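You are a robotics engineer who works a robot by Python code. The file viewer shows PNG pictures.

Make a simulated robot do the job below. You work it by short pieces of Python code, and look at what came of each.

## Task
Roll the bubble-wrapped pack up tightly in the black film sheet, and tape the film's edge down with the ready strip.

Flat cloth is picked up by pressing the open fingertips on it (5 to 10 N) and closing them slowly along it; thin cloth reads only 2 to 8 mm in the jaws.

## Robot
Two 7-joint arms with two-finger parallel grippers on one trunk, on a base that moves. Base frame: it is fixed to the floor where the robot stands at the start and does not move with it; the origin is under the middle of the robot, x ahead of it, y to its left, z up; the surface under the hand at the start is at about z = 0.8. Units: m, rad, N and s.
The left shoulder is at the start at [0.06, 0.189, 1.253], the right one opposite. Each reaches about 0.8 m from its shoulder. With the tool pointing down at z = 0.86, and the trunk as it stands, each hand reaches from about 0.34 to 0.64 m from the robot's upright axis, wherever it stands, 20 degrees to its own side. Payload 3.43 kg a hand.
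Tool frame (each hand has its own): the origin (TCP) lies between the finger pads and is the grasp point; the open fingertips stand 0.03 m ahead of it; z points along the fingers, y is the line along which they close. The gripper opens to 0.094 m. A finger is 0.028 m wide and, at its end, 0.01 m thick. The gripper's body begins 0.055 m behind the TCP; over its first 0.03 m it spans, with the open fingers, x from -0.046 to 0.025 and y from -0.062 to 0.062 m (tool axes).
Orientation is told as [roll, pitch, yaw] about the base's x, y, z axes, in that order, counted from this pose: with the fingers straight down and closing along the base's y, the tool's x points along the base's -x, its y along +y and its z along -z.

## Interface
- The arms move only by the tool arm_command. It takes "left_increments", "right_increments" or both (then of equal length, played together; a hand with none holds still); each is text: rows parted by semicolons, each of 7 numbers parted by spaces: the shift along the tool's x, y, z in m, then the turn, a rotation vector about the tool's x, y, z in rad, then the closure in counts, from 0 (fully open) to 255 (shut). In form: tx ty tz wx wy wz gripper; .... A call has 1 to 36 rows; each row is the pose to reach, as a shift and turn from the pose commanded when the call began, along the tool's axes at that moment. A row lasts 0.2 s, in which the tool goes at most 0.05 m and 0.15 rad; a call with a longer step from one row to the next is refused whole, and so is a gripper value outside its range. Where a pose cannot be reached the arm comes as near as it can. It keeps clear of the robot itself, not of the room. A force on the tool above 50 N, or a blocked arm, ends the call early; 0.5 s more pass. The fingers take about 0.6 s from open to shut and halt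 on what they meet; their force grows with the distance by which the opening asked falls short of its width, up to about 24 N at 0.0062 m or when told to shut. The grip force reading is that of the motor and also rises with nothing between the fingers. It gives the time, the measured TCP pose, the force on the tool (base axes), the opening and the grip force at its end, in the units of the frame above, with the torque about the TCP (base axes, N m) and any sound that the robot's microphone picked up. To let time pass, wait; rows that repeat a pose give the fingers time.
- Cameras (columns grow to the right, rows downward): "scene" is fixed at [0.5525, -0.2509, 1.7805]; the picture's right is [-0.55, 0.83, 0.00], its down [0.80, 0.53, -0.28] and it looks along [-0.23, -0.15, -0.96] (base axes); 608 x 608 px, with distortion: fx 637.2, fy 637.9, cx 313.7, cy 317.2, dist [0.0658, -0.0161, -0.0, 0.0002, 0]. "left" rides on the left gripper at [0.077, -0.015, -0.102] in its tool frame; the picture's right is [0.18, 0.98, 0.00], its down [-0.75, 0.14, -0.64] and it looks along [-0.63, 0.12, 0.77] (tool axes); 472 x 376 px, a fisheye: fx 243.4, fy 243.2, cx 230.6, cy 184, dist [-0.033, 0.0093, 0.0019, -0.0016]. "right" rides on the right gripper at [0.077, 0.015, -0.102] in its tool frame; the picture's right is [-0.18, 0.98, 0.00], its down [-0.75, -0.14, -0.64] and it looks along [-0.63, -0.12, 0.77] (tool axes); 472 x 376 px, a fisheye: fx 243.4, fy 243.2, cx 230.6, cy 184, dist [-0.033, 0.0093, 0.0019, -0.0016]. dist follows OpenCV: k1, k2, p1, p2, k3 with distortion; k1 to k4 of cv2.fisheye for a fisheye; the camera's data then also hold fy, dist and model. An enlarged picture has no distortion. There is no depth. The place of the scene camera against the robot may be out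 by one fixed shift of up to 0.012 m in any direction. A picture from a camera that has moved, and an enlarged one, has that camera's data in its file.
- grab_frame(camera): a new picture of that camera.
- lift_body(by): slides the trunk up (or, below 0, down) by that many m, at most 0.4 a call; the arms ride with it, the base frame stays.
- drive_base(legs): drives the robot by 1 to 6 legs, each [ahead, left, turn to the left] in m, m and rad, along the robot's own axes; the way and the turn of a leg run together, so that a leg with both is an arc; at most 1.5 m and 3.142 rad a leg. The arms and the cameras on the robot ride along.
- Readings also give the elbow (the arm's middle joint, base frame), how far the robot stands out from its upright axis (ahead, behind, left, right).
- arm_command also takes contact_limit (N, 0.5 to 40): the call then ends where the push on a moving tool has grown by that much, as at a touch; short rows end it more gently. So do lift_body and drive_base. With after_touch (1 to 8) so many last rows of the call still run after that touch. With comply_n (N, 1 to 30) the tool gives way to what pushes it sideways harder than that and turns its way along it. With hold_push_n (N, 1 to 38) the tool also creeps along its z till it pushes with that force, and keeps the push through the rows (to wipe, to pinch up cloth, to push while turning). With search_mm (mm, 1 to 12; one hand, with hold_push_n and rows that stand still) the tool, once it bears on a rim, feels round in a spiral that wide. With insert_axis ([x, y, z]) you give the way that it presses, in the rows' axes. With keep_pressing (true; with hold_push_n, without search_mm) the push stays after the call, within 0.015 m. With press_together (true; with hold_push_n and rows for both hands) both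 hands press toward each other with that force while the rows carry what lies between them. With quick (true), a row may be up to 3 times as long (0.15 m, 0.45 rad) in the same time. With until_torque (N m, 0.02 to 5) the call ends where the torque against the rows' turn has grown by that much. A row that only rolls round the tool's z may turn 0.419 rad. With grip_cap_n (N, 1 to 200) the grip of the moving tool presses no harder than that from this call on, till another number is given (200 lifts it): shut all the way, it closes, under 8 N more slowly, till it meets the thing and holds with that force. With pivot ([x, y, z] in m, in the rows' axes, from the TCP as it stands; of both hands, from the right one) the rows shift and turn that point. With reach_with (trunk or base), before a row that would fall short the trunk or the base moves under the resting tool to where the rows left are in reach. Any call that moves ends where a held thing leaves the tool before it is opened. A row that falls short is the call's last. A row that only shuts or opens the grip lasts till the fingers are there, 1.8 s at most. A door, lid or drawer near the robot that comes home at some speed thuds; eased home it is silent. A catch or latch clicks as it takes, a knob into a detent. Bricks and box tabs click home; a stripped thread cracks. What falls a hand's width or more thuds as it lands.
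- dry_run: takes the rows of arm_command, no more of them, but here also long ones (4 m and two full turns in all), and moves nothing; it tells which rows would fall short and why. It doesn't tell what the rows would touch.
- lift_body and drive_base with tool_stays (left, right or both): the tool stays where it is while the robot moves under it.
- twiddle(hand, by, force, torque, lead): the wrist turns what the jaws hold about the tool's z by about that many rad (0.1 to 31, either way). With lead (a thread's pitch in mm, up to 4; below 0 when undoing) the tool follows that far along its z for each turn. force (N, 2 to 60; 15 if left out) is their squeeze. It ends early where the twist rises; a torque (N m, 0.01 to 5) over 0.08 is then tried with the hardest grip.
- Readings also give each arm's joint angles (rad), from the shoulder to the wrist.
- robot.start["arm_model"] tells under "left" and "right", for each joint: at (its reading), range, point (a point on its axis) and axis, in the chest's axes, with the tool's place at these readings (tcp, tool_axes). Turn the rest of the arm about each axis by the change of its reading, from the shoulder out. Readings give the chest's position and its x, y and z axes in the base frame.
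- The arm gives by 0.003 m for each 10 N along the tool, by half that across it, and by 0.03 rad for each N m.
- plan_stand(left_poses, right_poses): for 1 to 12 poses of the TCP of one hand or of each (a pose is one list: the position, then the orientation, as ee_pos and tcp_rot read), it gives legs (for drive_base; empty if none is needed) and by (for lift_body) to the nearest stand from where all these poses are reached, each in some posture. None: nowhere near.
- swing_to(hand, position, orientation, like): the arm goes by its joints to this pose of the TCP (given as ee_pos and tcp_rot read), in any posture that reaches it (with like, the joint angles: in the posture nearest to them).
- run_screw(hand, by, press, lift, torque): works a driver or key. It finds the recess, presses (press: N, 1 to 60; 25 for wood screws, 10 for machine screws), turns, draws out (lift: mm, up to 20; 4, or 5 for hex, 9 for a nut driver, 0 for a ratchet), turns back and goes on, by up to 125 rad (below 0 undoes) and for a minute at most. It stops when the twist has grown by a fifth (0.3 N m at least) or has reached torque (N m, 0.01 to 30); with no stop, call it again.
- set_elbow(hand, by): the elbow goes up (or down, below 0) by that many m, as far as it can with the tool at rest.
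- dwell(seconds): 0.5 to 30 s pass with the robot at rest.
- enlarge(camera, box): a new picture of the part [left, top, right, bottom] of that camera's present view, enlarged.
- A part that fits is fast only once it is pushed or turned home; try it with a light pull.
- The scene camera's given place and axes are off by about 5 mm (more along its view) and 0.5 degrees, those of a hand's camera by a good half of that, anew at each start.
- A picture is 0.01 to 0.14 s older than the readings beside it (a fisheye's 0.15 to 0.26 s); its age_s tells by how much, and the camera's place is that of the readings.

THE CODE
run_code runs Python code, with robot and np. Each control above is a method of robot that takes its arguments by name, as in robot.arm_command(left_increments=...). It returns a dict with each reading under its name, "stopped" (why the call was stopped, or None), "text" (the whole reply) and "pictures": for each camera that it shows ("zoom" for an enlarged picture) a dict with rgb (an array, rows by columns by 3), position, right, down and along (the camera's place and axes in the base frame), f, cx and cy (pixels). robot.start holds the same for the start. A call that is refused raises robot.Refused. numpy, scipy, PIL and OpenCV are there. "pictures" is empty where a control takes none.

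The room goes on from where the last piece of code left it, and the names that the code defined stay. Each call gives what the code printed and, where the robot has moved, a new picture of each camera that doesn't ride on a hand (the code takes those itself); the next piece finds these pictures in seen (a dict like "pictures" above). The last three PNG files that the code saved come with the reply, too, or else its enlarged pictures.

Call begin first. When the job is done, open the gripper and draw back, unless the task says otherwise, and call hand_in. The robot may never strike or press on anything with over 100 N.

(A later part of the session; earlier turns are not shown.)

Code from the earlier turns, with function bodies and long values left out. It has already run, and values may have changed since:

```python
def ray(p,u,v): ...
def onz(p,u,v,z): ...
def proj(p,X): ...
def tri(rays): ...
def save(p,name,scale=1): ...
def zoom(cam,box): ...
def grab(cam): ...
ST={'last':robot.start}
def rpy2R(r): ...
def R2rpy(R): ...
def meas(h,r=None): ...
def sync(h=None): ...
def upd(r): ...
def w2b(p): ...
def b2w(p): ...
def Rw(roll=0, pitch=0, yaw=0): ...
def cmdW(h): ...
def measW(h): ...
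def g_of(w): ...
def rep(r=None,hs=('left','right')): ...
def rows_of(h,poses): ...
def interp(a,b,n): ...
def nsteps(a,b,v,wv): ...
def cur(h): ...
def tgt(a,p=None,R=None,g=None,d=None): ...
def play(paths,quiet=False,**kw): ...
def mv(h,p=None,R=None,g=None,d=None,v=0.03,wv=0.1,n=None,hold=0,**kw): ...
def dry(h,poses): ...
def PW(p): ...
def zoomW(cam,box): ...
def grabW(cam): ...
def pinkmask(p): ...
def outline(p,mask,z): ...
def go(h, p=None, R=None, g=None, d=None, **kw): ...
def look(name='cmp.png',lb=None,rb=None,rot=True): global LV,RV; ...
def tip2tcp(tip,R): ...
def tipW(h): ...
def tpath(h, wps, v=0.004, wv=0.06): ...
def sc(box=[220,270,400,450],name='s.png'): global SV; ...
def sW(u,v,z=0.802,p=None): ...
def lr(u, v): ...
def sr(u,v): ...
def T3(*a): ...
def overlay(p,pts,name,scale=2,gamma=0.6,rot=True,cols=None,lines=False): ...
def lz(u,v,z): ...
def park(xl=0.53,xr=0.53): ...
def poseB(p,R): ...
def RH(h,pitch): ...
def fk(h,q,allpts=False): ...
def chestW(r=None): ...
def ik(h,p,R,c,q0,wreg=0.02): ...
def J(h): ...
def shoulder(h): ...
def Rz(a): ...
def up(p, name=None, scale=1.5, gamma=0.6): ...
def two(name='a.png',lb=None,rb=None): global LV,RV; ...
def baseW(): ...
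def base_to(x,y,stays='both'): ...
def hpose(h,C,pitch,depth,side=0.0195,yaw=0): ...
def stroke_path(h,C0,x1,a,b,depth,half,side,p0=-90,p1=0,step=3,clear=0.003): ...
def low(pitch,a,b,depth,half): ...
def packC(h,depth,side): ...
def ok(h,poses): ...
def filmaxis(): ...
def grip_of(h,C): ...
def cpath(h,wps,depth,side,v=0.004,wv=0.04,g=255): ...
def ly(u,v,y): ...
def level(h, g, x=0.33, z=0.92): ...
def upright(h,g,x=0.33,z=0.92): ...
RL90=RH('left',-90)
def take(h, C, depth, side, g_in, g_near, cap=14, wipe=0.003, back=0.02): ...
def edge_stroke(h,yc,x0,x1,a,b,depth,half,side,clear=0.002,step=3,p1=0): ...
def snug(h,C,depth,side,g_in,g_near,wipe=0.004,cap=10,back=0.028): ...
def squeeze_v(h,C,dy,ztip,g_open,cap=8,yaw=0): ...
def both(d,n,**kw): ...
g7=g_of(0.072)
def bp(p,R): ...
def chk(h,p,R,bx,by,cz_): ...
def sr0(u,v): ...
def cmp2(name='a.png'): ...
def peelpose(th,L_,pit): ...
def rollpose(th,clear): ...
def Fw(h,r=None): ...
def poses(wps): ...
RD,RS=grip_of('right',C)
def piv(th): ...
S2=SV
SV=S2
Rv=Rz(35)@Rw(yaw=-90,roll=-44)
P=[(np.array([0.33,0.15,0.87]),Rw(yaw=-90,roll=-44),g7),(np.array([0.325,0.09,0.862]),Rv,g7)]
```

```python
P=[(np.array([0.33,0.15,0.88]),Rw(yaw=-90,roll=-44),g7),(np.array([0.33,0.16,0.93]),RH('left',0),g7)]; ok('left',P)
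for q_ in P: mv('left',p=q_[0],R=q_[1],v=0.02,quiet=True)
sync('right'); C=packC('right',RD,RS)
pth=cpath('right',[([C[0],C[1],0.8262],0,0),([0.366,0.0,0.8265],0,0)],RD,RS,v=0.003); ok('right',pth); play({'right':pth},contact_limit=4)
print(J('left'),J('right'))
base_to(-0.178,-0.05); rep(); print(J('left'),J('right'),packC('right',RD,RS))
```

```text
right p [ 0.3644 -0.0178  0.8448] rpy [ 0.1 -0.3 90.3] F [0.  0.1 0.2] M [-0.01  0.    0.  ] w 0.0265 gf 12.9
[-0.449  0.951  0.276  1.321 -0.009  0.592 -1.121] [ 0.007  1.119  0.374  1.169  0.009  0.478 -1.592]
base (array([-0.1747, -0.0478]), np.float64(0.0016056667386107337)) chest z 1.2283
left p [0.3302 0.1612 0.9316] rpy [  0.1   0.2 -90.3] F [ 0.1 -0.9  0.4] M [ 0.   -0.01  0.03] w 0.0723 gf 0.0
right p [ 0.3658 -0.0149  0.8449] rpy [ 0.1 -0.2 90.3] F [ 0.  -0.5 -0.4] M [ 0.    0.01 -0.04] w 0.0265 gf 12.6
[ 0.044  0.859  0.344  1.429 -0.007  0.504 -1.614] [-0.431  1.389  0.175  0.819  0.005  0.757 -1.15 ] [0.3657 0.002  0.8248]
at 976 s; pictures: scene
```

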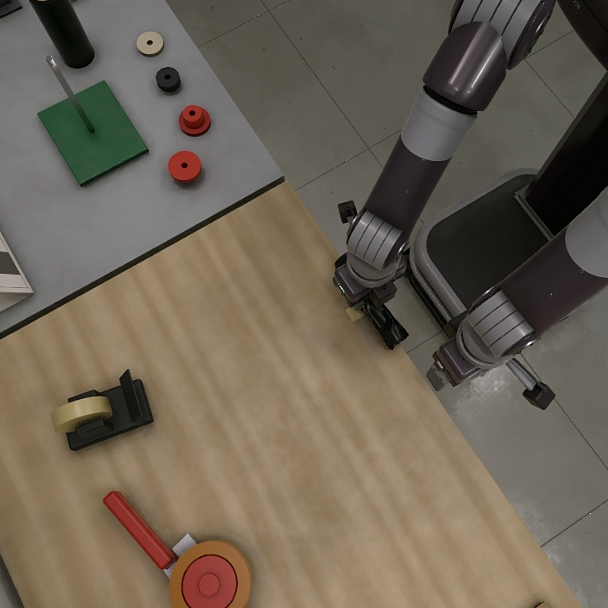

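```python
r_=upd(robot.lift_body(by=float(1.208-ST['last']['chest position'][2]),tool_stays='both')); upd(robot.dwell(seconds=0.5)); sync(); rep()
level('left',g7)
P=[(np.array([0.29,0.138,0.87]),RL90,g7),(np.array([0.28,0.11,0.825]),RL90,g7),(np.array([0.28,0.020,0.825]),RL90,g7),(np.array([0.322,0.020,0.825]),RL90,g7)]
ok('left',P)
for q_ in P[:2]: mv('left',p=q_[0],R=q_[1],v=0.015,quiet=True)
go('left',p=P[2][0],R=RL90,v=0.012)
sync('right')
pth=cpath('right',[([0.3425,0.0,0.8255],0,0)],RD,RS,v=0.003); ok('right',pth); play({'right':pth},contact_limit=4)
C=packC('right',RD,RS); print(C); rep()
two('a.png',[130,40,350,260],[120,20,380,280]); sc([310,240,440,370])
```

```text
left p [0.3304 0.1615 0.932 ] rpy [  0.1   0.2 -90.3] F [-0.1 -0.3  0.5] M [-0.01  0.03  0.  ] w 0.0723 gf 0.1
right p [ 0.366  -0.0147  0.8449] rpy [ 0.1 -0.2 90.3] F [-0.3  1.   0.2] M [-0.05  0.03  0.  ] w 0.0265 gf 12.8
left p [0.3287 0.1423 0.9202] rpy [  0.1   0.1 -89.9] F [0.7 0.6 0. ] M [-0.02  0.04 -0.02] w 0.0723 gf 0.0
left p [0.3286 0.1436 0.9191] rpy [ 90.1  -0.3 -90.1] F [ 1.   0.5 -0.7] M [-0.02  0.01  0.  ] w 0.0723 gf 0.1
[ 0.007  0.661  1.463  1.061 -0.009 -1.62  -1.567]
left p [0.2796 0.0196 0.8251] rpy [ 89.7   0.1 -90.1] F [ 0.   0.2 -0.3] M [ 0.01  0.   -0.04] w 0.0723 gf 0.0
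right p [ 0.3426 -0.0176  0.8459] rpy [ 0.1 -0.2 89.8] F [-0.7 -0.7 -0.6] M [-0.02  0.   -0.01] w 0.0265 gf 12.9
[ 0.3427 -0.0007  0.8258]
left p [0.2791 0.0196 0.8247] rpy [ 89.7   0.1 -90.1] F [ 0.3 -0.7  0.1] M [ 0.01  0.   -0.02] w 0.0723 gf 0.0
right p [ 0.3426 -0.0176  0.8459] rpy [ 0.1 -0.2 89.8] F [-0.7 -0.7 -0.6] M [-0.02  0.   -0.01] w 0.0265 gf 12.9
at 990 s; pictures: scene, a.png, s.png
```

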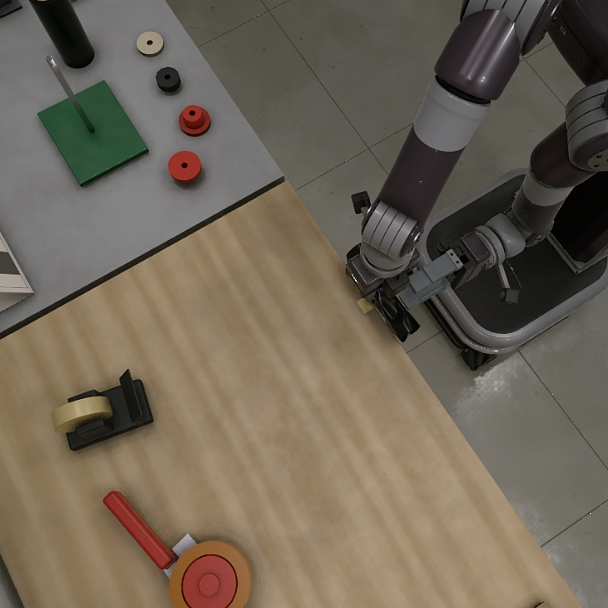

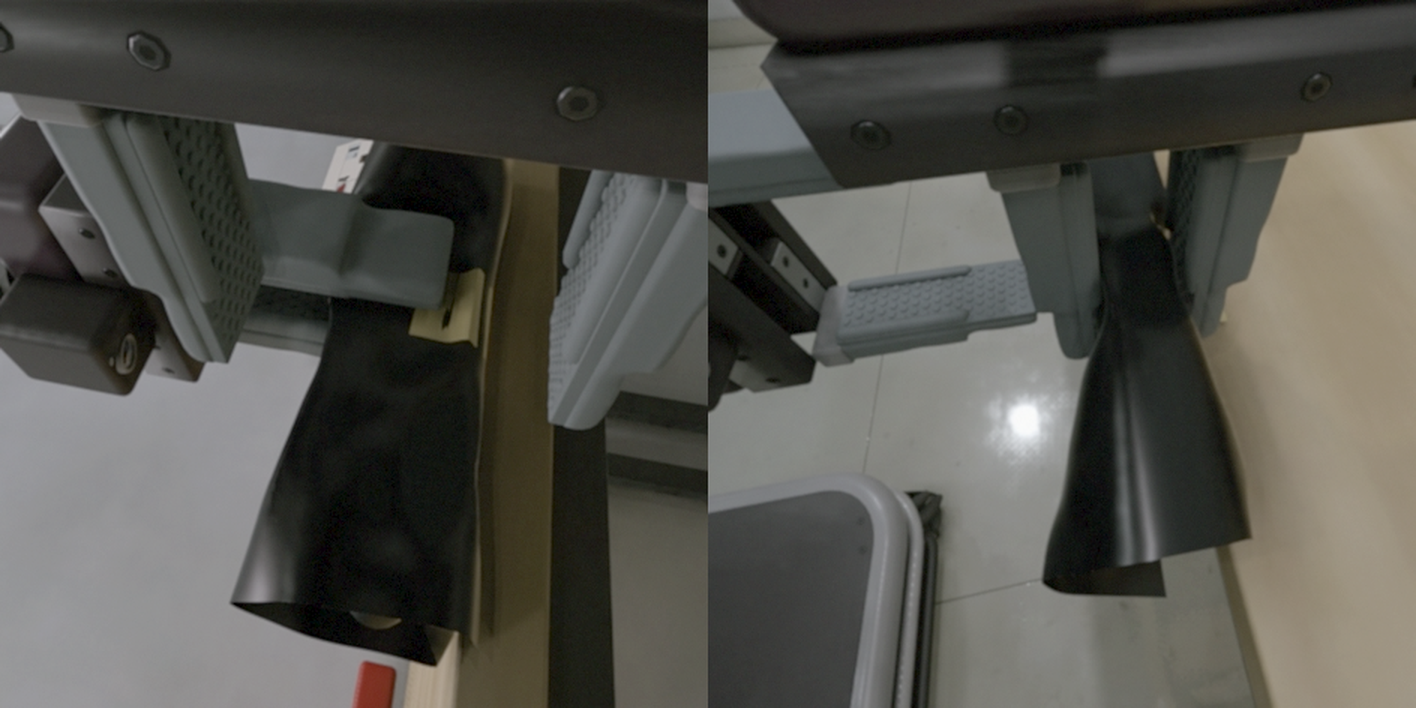

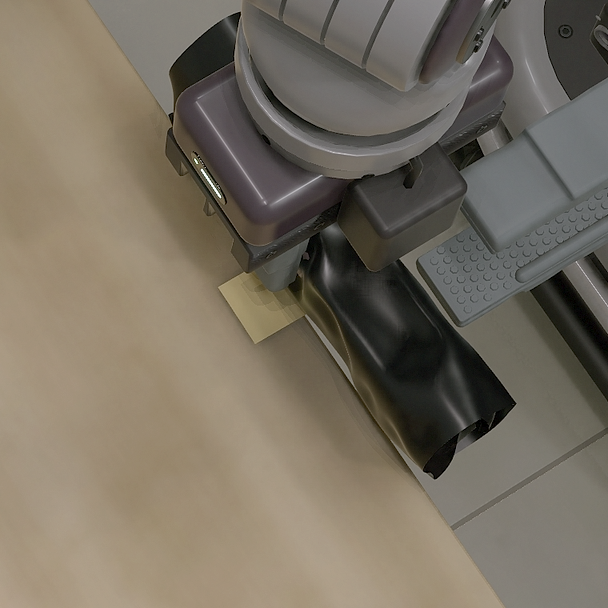

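```python
pT,R=hpose('left',C+[0,0,-0.001],-90,0.007,0.020); print(pT, pT+0.03*R[:,2])
go('left',p=pT-[0.028,0,0],R=R,g=g7,v=0.006)
mv('left',p=pT-[0.012,0,0],v=0.003,contact_limit=3,quiet=True)
mv('left',g=g_of(0.058),n=4,quiet=True)
mv('left',p=pT-[0.003,0,0],v=0.003,contact_limit=3)
two('a.png',[130,60,330,260],[120,60,360,300])
```

```text
[0.3197 0.0193 0.8248] [0.3497 0.0193 0.8248]
left p [0.2921 0.0205 0.8247] rpy [ 90.4   0.2 -90.1] F [ 0.6 -0.8 -0.1] M [ 0.01 -0.   -0.01] w 0.0723 gf 0.0
left p [0.3171 0.0185 0.8246] rpy [ 90.2   0.1 -89.6] F [0.5 0.1 0. ] M [ 0.04 -0.    0.  ] w 0.0583 gf 0.0
at 996 s; pictures: scene, a.png
```

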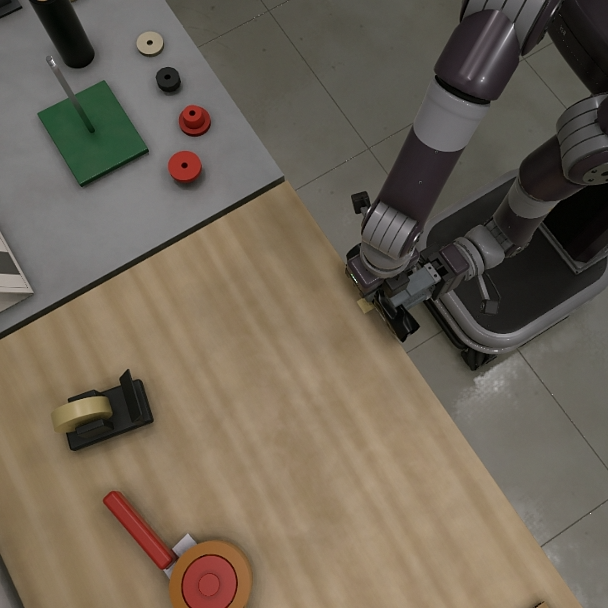

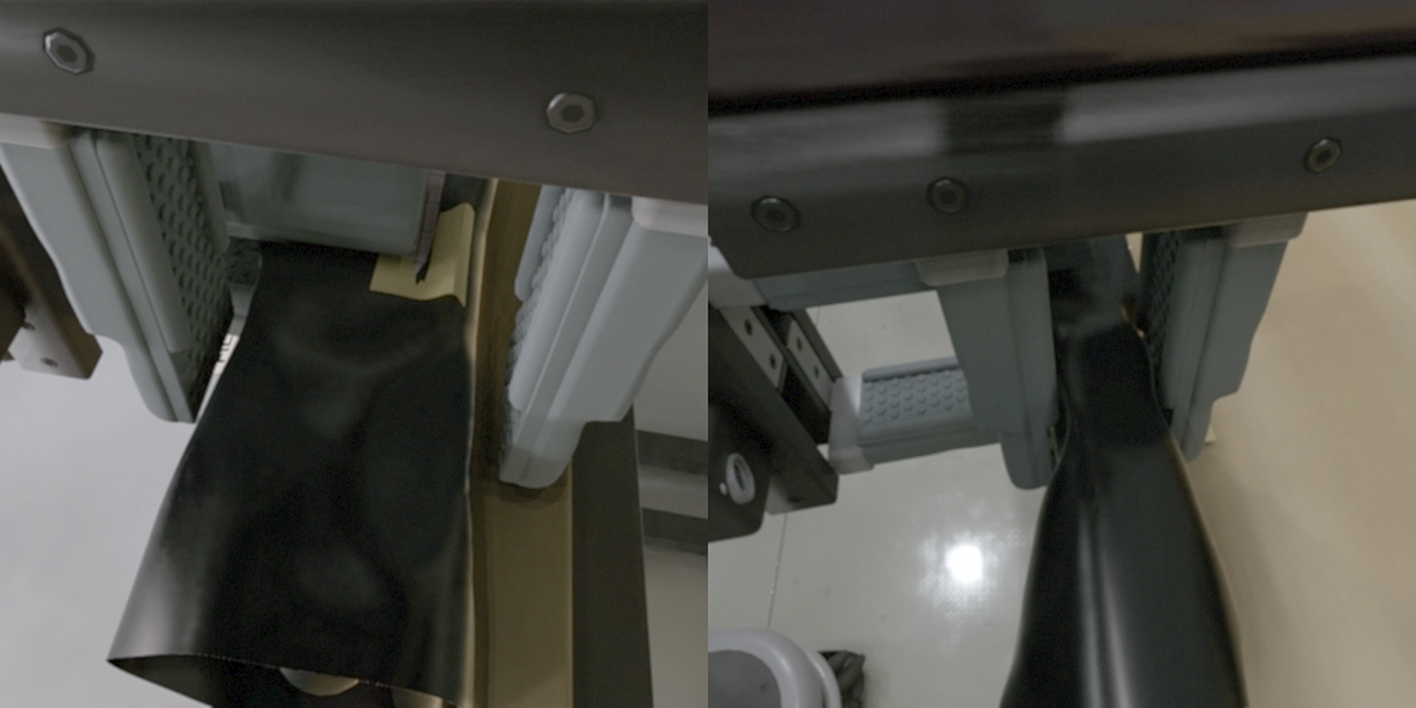

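```python
mv('left',d=[0,0,0.0015],n=2,quiet=True)
mv('left',g=255,n=1,hold=5,grip_cap_n=2.5)
mv('left',d=[0.003,0,0],n=4,hold=1)
mv('left',g=255,n=1,hold=4,grip_cap_n=12)
rep(); C=packC('right',RD,RS); print(C,grip_of('left',C))
two('a.png',[130,60,330,260],[120,60,360,300])
```

```text
left p [0.3157 0.0192 0.8233] rpy [ 90.1  -0.1 -89.6] F [0.  0.7 0.3] M [0.06 0.05 0.06] w 0.0447 gf 2.0
left p [0.3177 0.019  0.8254] rpy [ 89.7   0.2 -89.9] F [-2.7  0.6 -0.3] M [ 0.1   0.11 -0.01] w 0.0431 gf 2.8
left p [0.3174 0.0192 0.8253] rpy [ 89.8   0.2 -90. ] F [-3.7 -0.   0.2] M [ 0.12  0.13 -0.02] w 0.0428 gf 10.4
left p [0.3174 0.0192 0.8253] rpy [ 89.8   0.2 -90. ] F [-3.7 -0.   0.2] M [ 0.12  0.13 -0.02] w 0.0428 gf 10.4
right p [ 0.3439 -0.0176  0.8471] rpy [-0.1 -0.1 89.7] F [2.6 0.2 3.5] M [ 0.01 -0.09 -0.06] w 0.0265 gf 12.9
[ 0.3441 -0.0007  0.8269] (np.float64(0.003314271881557418), np.float64(0.019888368008208895))
at 1002 s; pictures: scene, a.png
```

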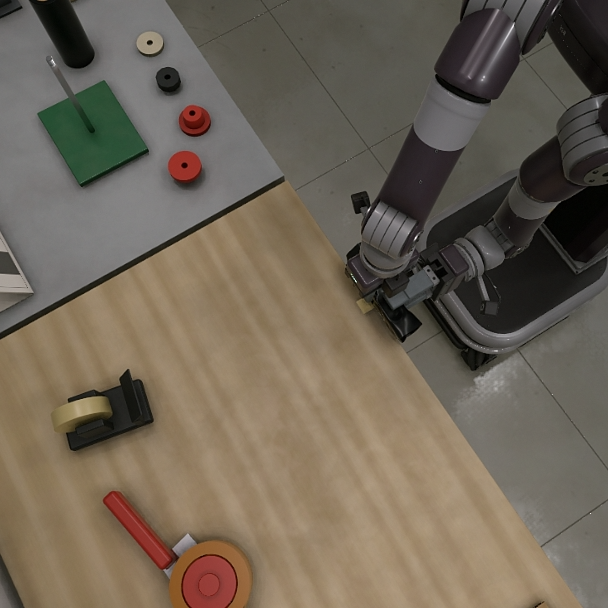

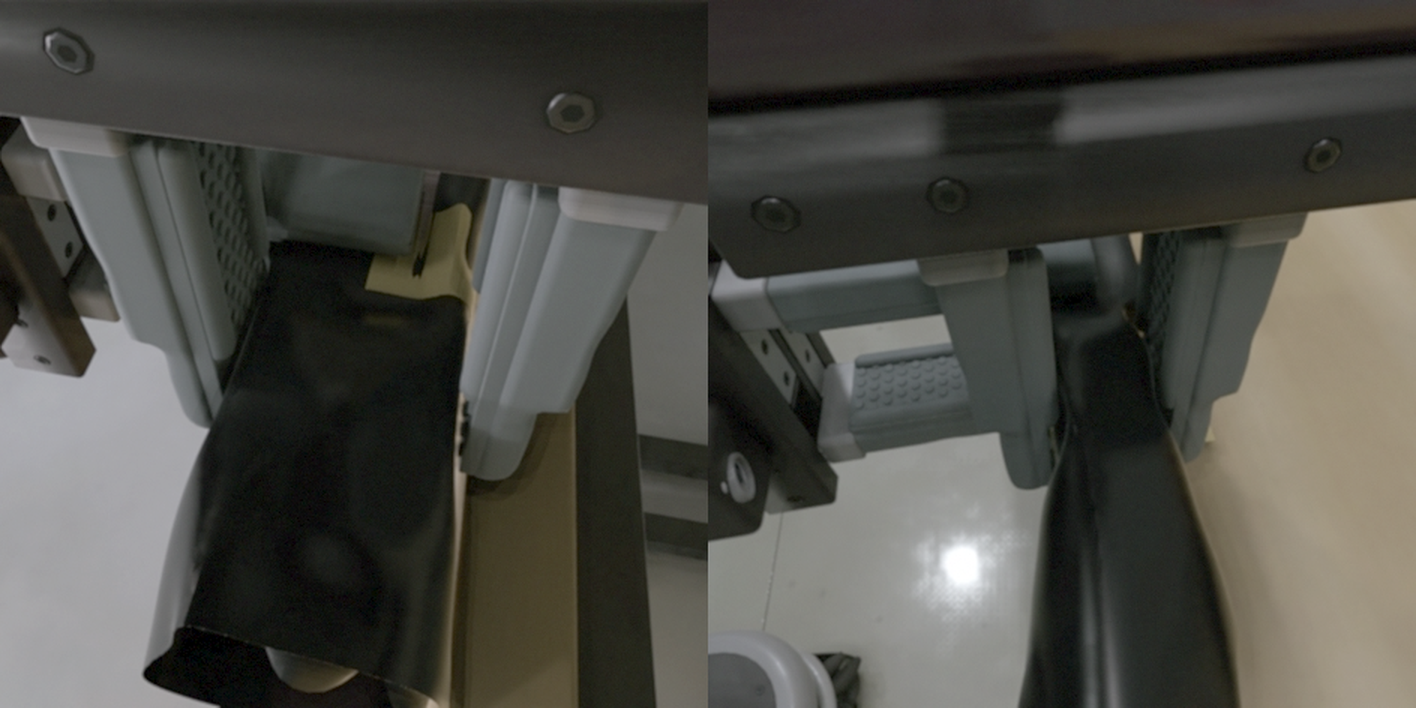

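```python
mv('left',d=[-0.002,0,-0.001],n=3,hold=1,grip_cap_n=14); rep()
C=packC('right',RD,RS); LD,LS=grip_of('left',C); print(C,LD,LS)
mv('right',g=g_of(0.042),n=4,hold=2)
LV0=zoomW('left',[130,60,330,260])
sync('right'); mv('right',d=[0,0,0.055],v=0.005,contact_limit=4)
rep(); C=packC('left',LD,LS); print(C)
two('a.png',[150,80,290,220],[140,40,340,240]); sc([320,240,440,360])
```

```text
left p [0.3166 0.0197 0.8237] rpy [ 90.    0.1 -90. ] F [-0.2  0.2 -0.5] M [ 0.12  0.13 -0.05] w 0.0423 gf 13.9
left p [0.3166 0.0197 0.8237] rpy [ 90.    0.1 -90. ] F [-0.2  0.2 -0.5] M [ 0.12  0.13 -0.05] w 0.0423 gf 13.9
right p [ 0.3435 -0.0181  0.8475] rpy [-0.1 -0.1 89.8] F [ 1.7 -0.3  2. ] M [-0.03 -0.07 -0.02] w 0.0265 gf 13.0
[ 0.3436 -0.0012  0.8273] 0.0029949678822061426 0.020929727565721448
right p [ 0.3424 -0.0185  0.8461] rpy [ 0.  -0.1 89.8] F [ 0.3 -0.1  0.1] M [ 0.02  0.03 -0.01] w 0.0421 gf 0.1
right p [ 0.3409 -0.0186  0.9005] rpy [ 0.  -0.1 89.8] F [-0.1  0.2  0.7] M [-0.03  0.02 -0.02] w 0.0421 gf 0.1
left p [0.3184 0.0192 0.8233] rpy [ 90.1  -0.1 -90. ] F [ 0.8  0.4 -0.2] M [-0.03  0.03 -0.01] w 0.0424 gf 14.0
right p [ 0.3409 -0.0186  0.9005] rpy [ 0.  -0.1 89.8] F [-0.1  0.2  0.7] M [-0.03  0.02 -0.02] w 0.0421 gf 0.1
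[ 0.3454 -0.0017  0.8234]
at 1007 s; pictures: scene, a.png, s.png
```

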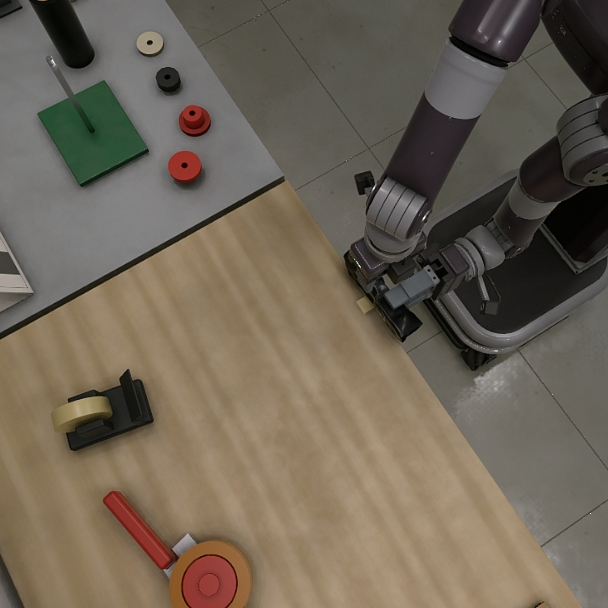

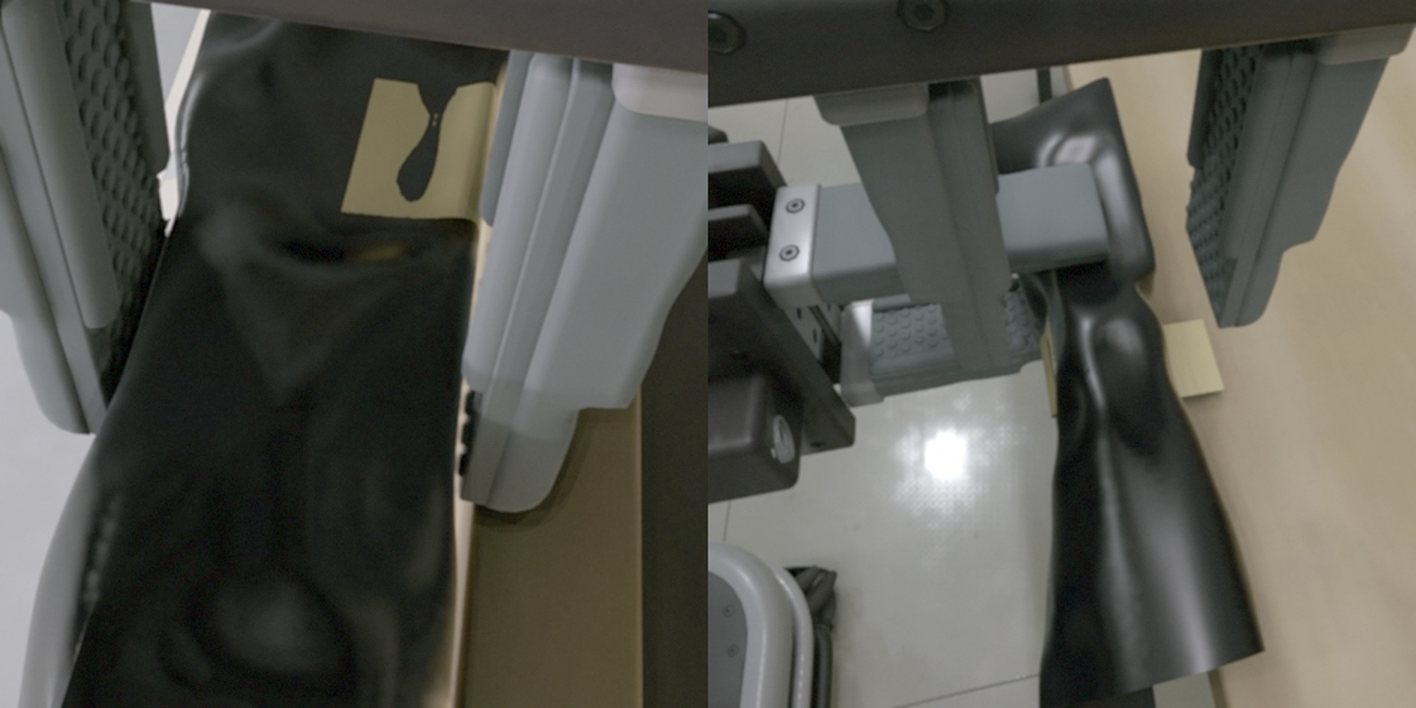

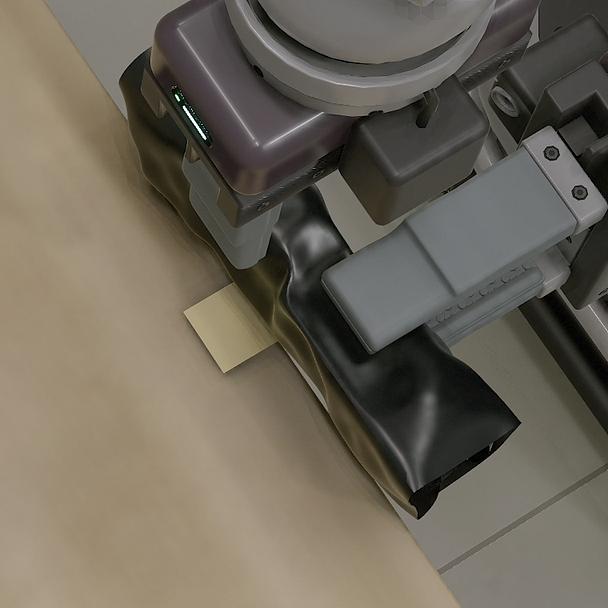

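```python
Rv=Rw(yaw=90,roll=35)
P=[(np.array([0.36,-0.16,0.90]),RH('right',0),g7),(np.array([0.37,-0.16,0.875]),Rv,g7)]
ok('right',P)
go('right',p=P[0][0],R=P[0][1],g=g7)
go('right',p=P[1][0],R=P[1][1],g=g7)
sync('left'); mv('left',d=[-0.003,0,0.0015],n=3)
base_to(-0.16,0.0195-0.189)
rep(); C=packC('left',LD,LS); print(C,shoulder('left'))
go('right',p=[0.385,-0.16,0.865],R=Rw(yaw=90,roll=42),g=g7)
path,info=edge_stroke('left',C[1],0.344,0.394,0.012,0.02,LD,0.0212,LS,clear=0.004)
for i in info[::2]: print([float(x) for x in i])
ok('left',path)
two('a.png',[150,80,290,220],[160,50,330,220]); sc([320,240,440,360])
```

```text
right p [ 0.3588 -0.1585  0.9002] rpy [-0.1  0.1 90. ] F [ 0.5 -0.4 -1.1] M [-0.01 -0.   -0.01] w 0.0723 gf 0.0
right p [ 0.371  -0.1601  0.8748] rpy [  0.1 -35.   89.9] F [-1.1 -0.9  0.3] M [0.01 0.   0.01] w 0.0723 gf 0.0
left p [0.3135 0.0204 0.826 ] rpy [ 90.1  -0.1 -90. ] F [0.6 0.5 0.4] M [ 0.04 -0.01 -0.01] w 0.0424 gf 13.8
base (array([-0.1614, -0.1697]), np.float64(-0.00039433326138926805)) chest z 1.1788
left p [0.3137 0.0188 0.8246] rpy [ 90.1  -0.1 -90. ] F [ 0.3 -0.1  0.1] M [0.   0.02 0.01] w 0.0424 gf 13.5
right p [ 0.3707 -0.1605  0.8748] rpy [ -0.1 -35.   90. ] F [ 0.6  0.1 -0.2] M [ 0.   -0.01  0.01] w 0.0723 gf 0.1
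[ 0.3407 -0.0021  0.8247] [-0.0986  0.02    1.0789]
right p [ 0.3845 -0.1602  0.8649] rpy [  0.3 -41.9  90.1] F [ 0.3 -0.3 -0.4] M [-0.03  0.02  0.03] w 0.0723 gf 0.0
[-87.0, 0.3457, 0.8243, 0.3519]
[-81.0, 0.349, 0.8249, 0.3536]
[-75.0, 0.3523, 0.8253, 0.3552]
[-69.0, 0.3557, 0.8255, 0.3568]
[-63.0, 0.359, 0.8255, 0.3584]
[-57.0, 0.3623, 0.8254, 0.36]
[-51.0, 0.3657, 0.8251, 0.3617]
[-45.0, 0.369, 0.8246, 0.3633]
[-39.0, 0.3723, 0.8239, 0.3651]
[-33.0, 0.3757, 0.823, 0.3669]
[-27.0, 0.379, 0.822, 0.3688]
[-21.0, 0.3823, 0.8209, 0.3708]
[-15.0, 0.3857, 0.8196, 0.373]
[-9.0, 0.389, 0.8183, 0.3753]
[-3.0, 0.3923, 0.8168, 0.3777]
at 1018 s; pictures: scene, a.png, s.png
```

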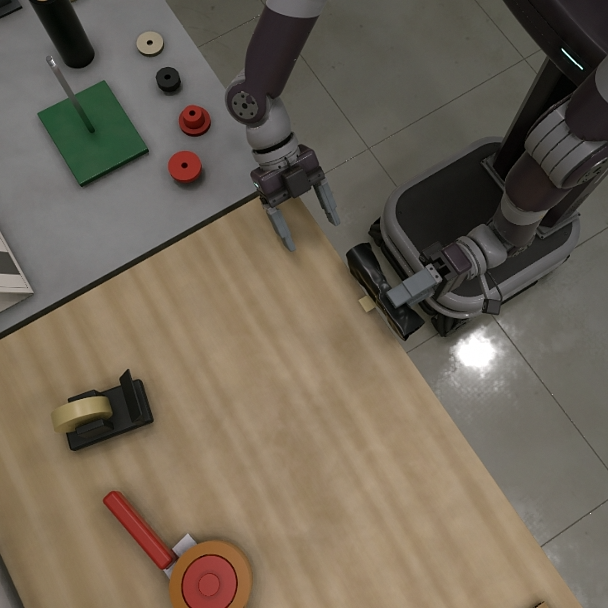

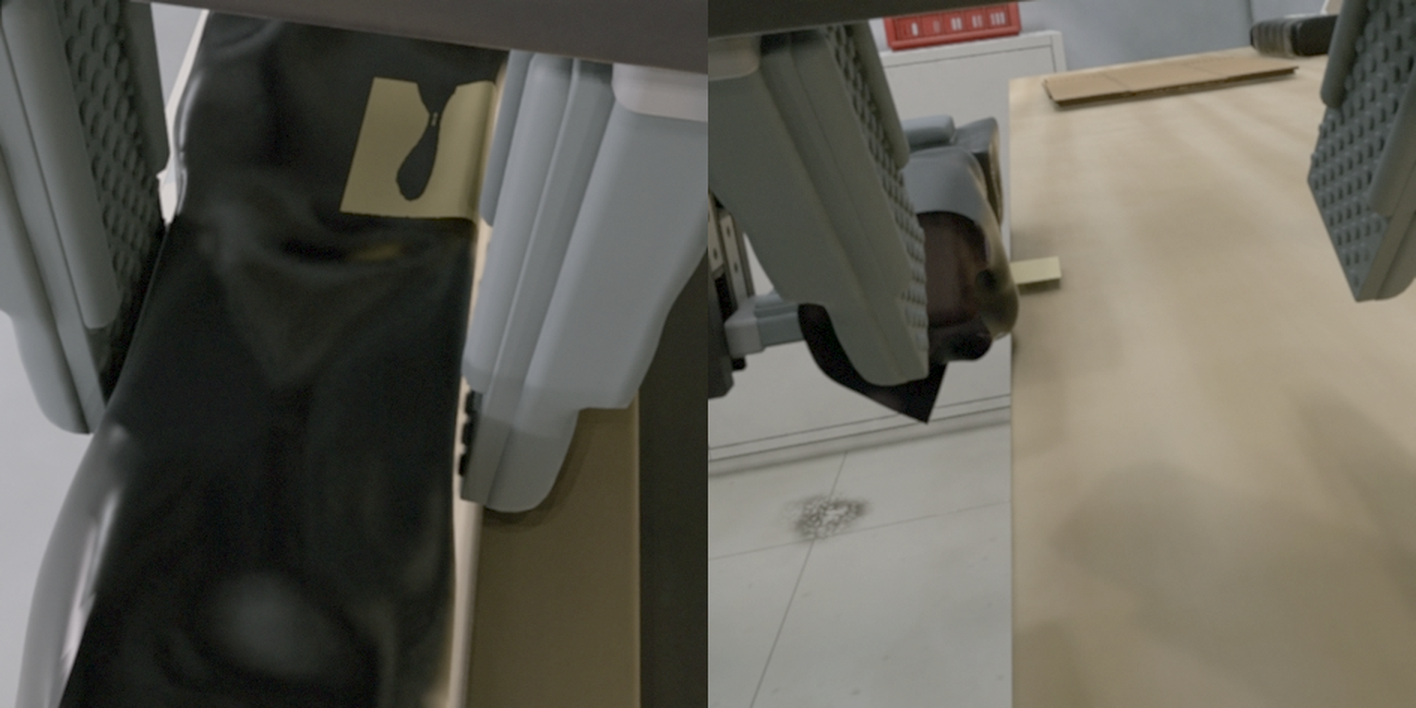

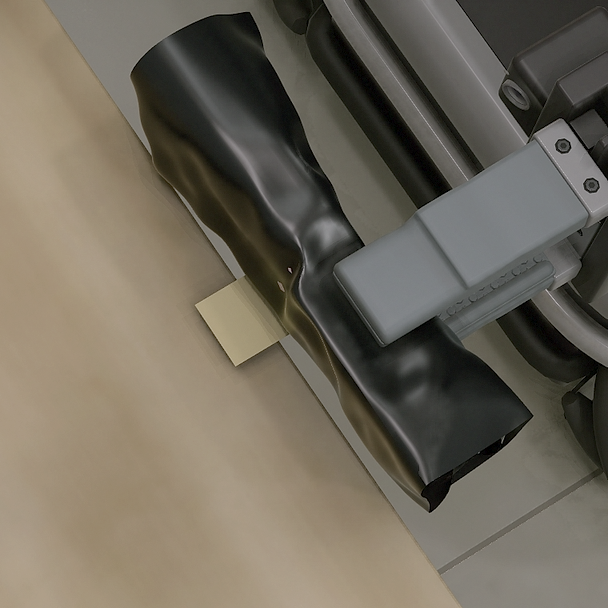

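```python
sync('left')
pa,Ra=hpose('left',[0.344,C[1],0.8245],-90,LD,LS); mv('left',p=pa,R=Ra,v=0.002,quiet=True)
r_=play({'left':path[:16]},contact_limit=6); print(packC('left',LD,LS))
two('a.png',[150,60,320,230],[160,50,330,220]); sc([300,240,440,380])
```

```text
left p [0.352  0.0184 0.8442] rpy [ 42.1   0.  -90. ] F [-1.2 -0.2 -0.4] M [0.02 0.01 0.  ] w 0.0424 gf 14.2
[ 0.37   -0.0026  0.8241]
at 1022 s; pictures: scene, a.png, s.png
```

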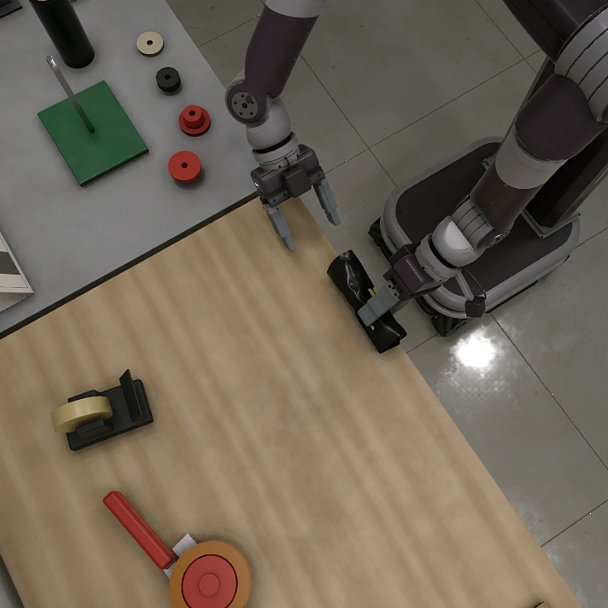

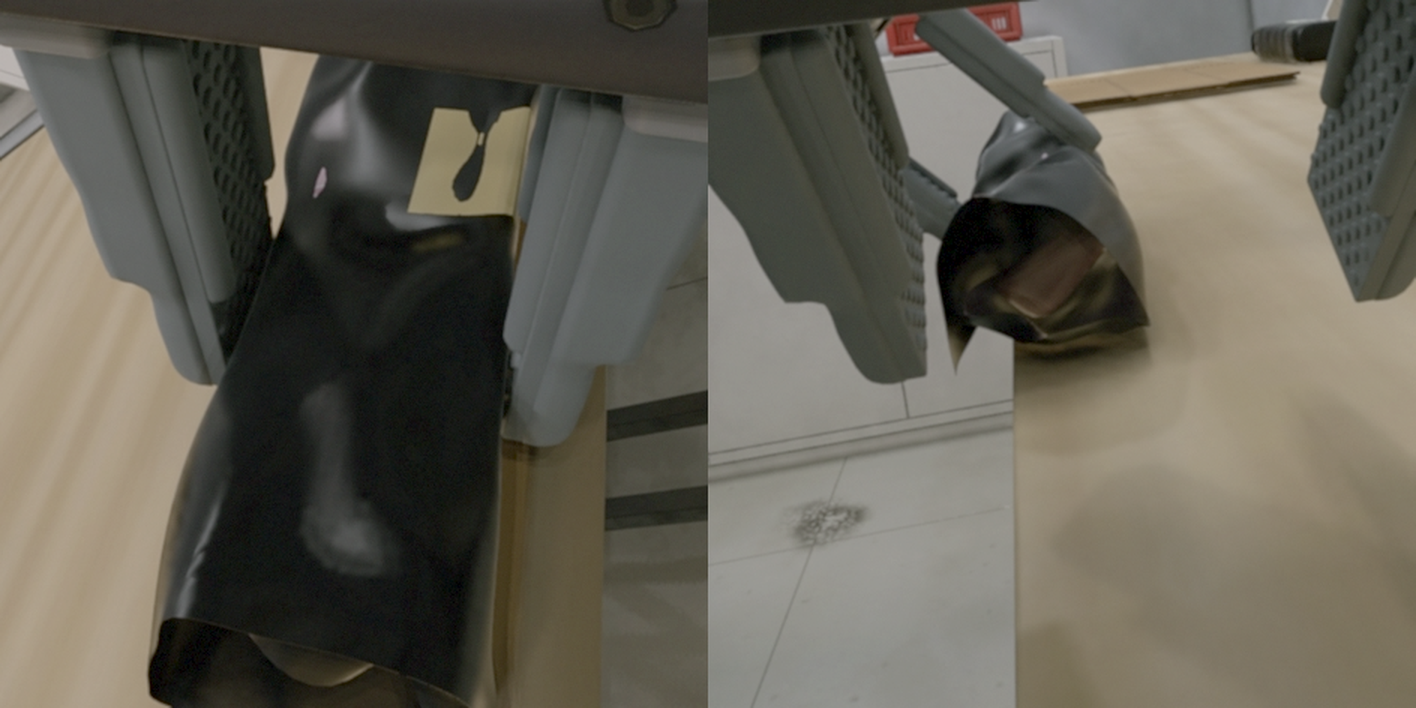

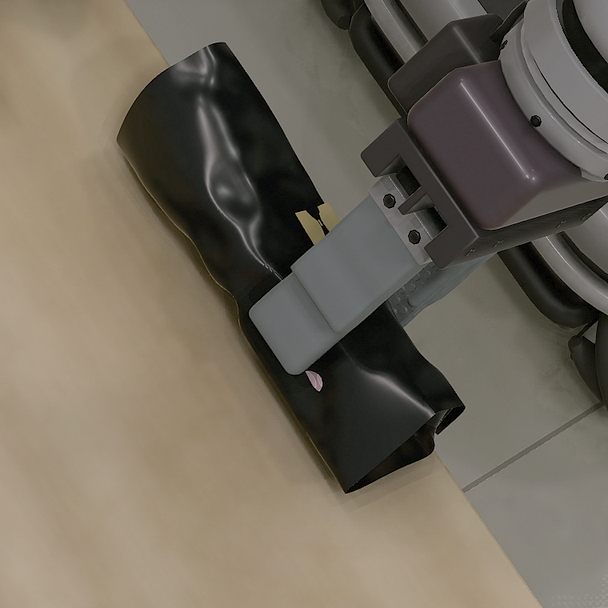

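```python
r_=play({'left':path[16:]},contact_limit=6); print(packC('left',LD,LS))
sync('left'); mv('left',d=[0,0,-0.004],v=0.001,contact_limit=3,quiet=True)
mv('left',n=1,hold=16,hold_push_n=10); print(packC('left',LD,LS))
two('a.png',[130,50,340,260],[160,50,330,220]); sc([290,240,440,390])
```

```text
left p [0.393  0.0195 0.843 ] rpy [  0.1  -0.2 -90.1] F [-0.2 -0.2 -0.9] M [ 0.04 -0.01  0.01] w 0.0424 gf 14.2
[ 0.393  -0.0015  0.8161]
left p [0.3929 0.0173 0.8382] rpy [  0.2  -0.2 -90.1] F [-1.   1.4  9.1] M [-0.03  0.05 -0.03] w 0.0424 gf 13.8
[ 0.3929 -0.0037  0.8113]
at 1031 s; pictures: scene, a.png, s.png
```

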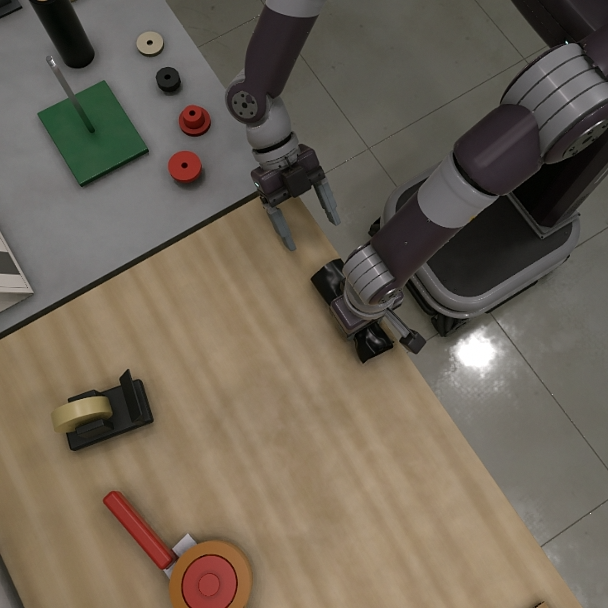

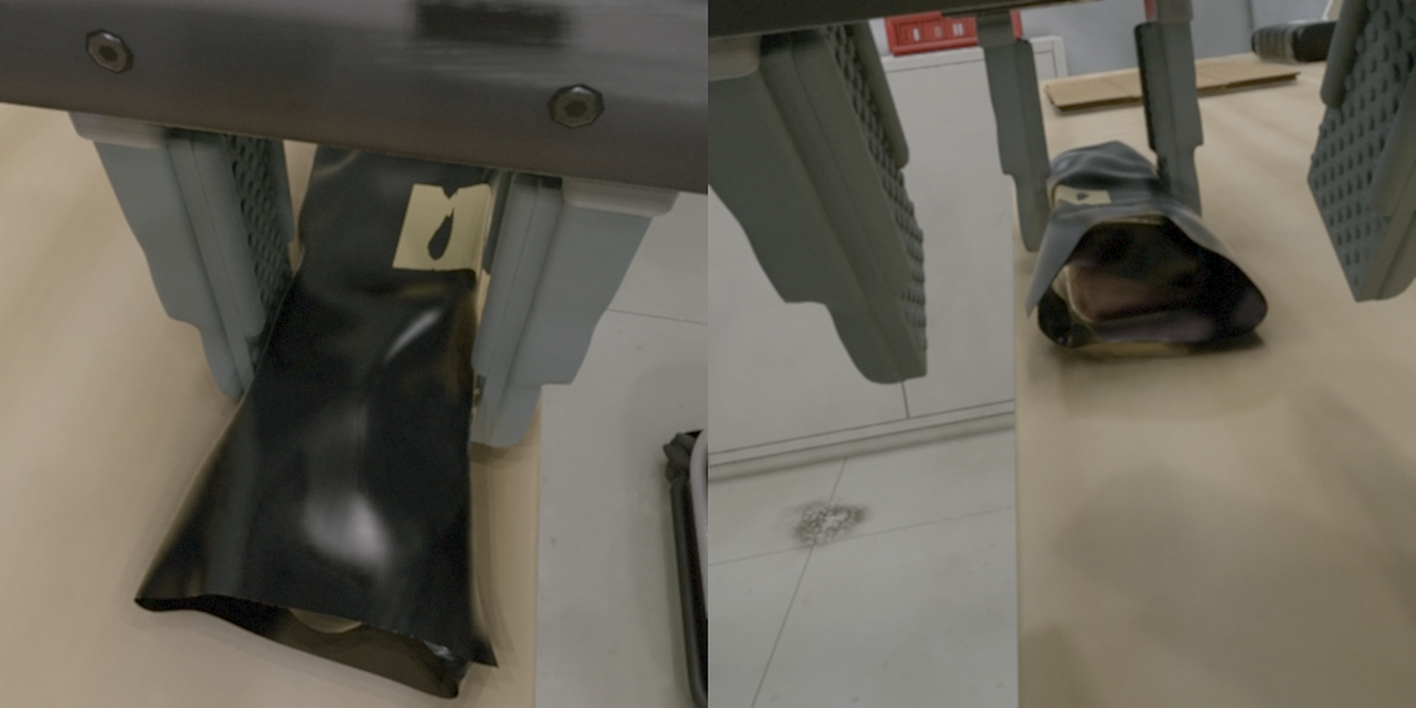

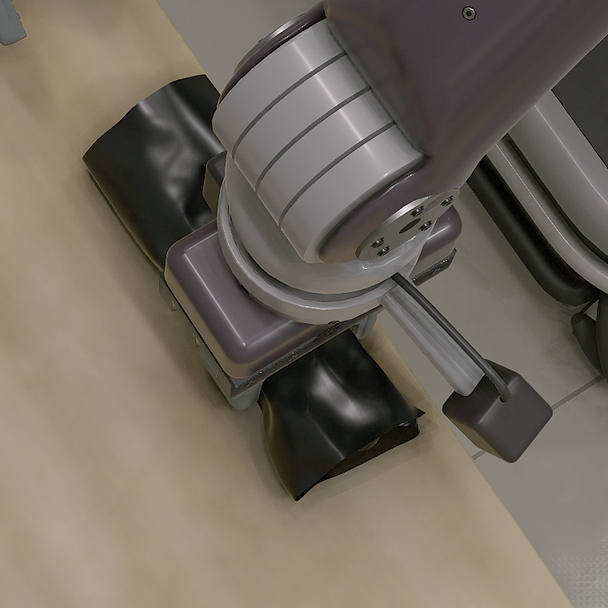

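```python
sync('left'); C=packC('left',LD,LS)
wps=[([C[0],C[1],0.83],0,0),([0.40,C[1],0.865],-55,0)]
pth=cpath('left',wps,LD,LS,v=0.004,wv=0.05); ok('left',pth); play({'left':pth},contact_limit=4)
Rv=Rz(20)@Rw(yaw=90,roll=50)
P=[(np.array([0.41,-0.16,0.86]),Rw(yaw=90,roll=50),0),(np.array([0.42,-0.155,0.85]),Rv,0)]
print(dry('right',P)[:300])
print(J('right'))
two('a.png',[130,50,340,260],[150,60,340,250]); sc([270,230,420,380])
```

```text
left p [0.378  0.0179 0.878 ] rpy [ 54.8   0.1 -89.9] F [-0.3  0.3 -0.7] M [ 0.01 -0.03 -0.01] w 0.0425 gf 15.0
right hand would fall short: row 1, 2 (row 1: joint 6 at its end (1 is at the shoulder); short by 0.005 m and 0.035 rad; the last pose is in reach with the trunk moved by -0.05 m; with reach_with the robot looks for a place from which the rows are in reach)
[-0.127  1.133  0.421  0.974  1.072  0.857 -2.281]
at 1036 s; pictures: scene, a.png, s.png
```

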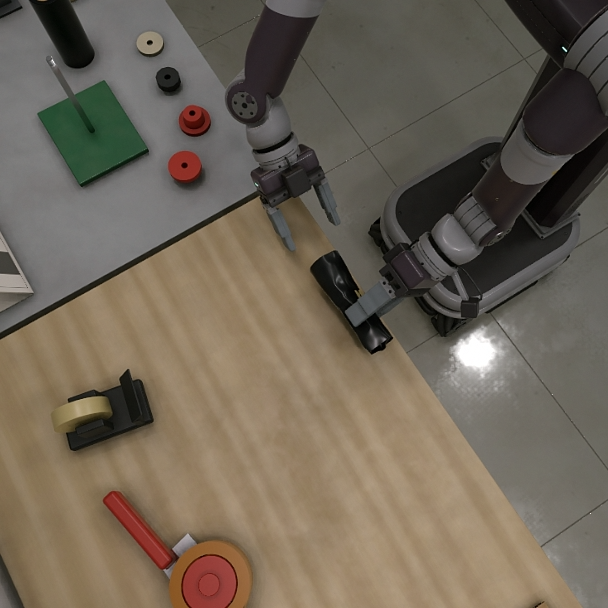

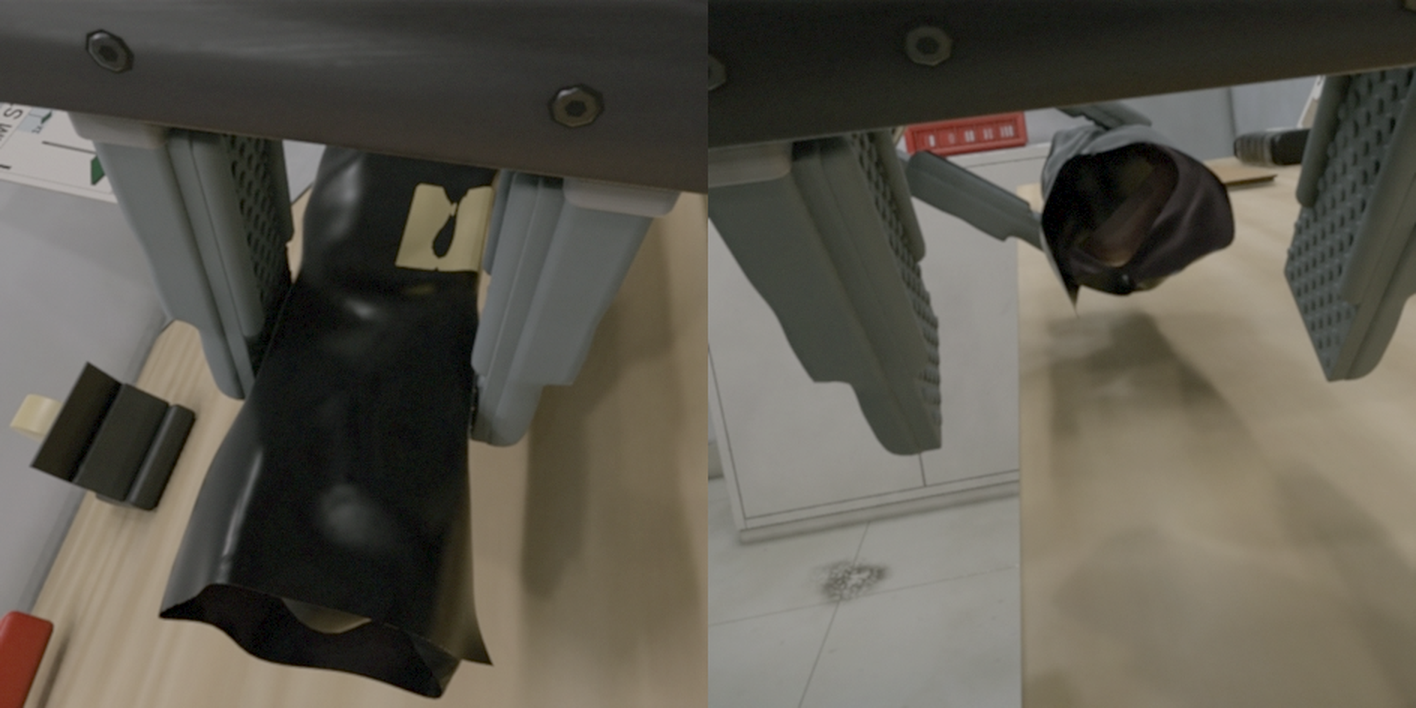

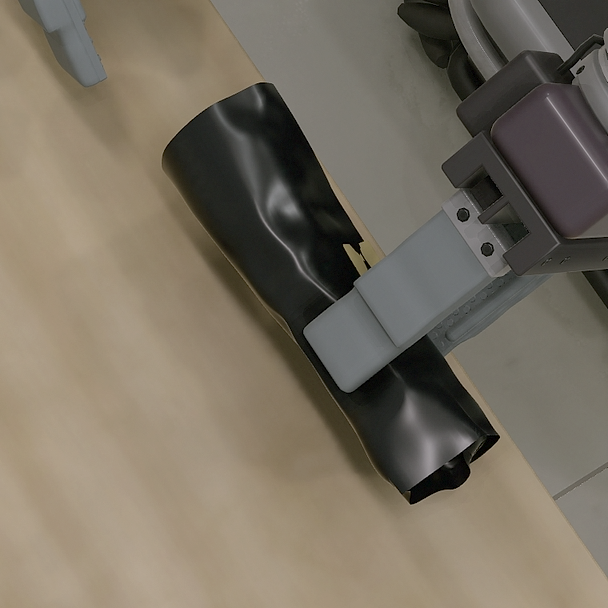

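```python
for pit_ in [-110,-105,-100]:
    wps=[([0.385,C[1],0.88],-85,0),([0.38,C[1],0.895],pit_,0)]
    t_=dry('left',poses(wps)); print(pit_,t_[:200])
    if t_.startswith('every'): break
pth=cpath('left',wps,LD,LS,v=0.004,wv=0.05); ok('left',pth); play({'left':pth},contact_limit=4)
sc([305,240,425,360])
```

```text
-110 every row is in reach
left p [0.3547 0.0195 0.8812] rpy [109.8   0.1 -89.9] F [-0.7  0.5  0.2] M [-0.01  0.03  0.02] w 0.0425 gf 14.1
at 1041 s; pictures: scene, s.png
```

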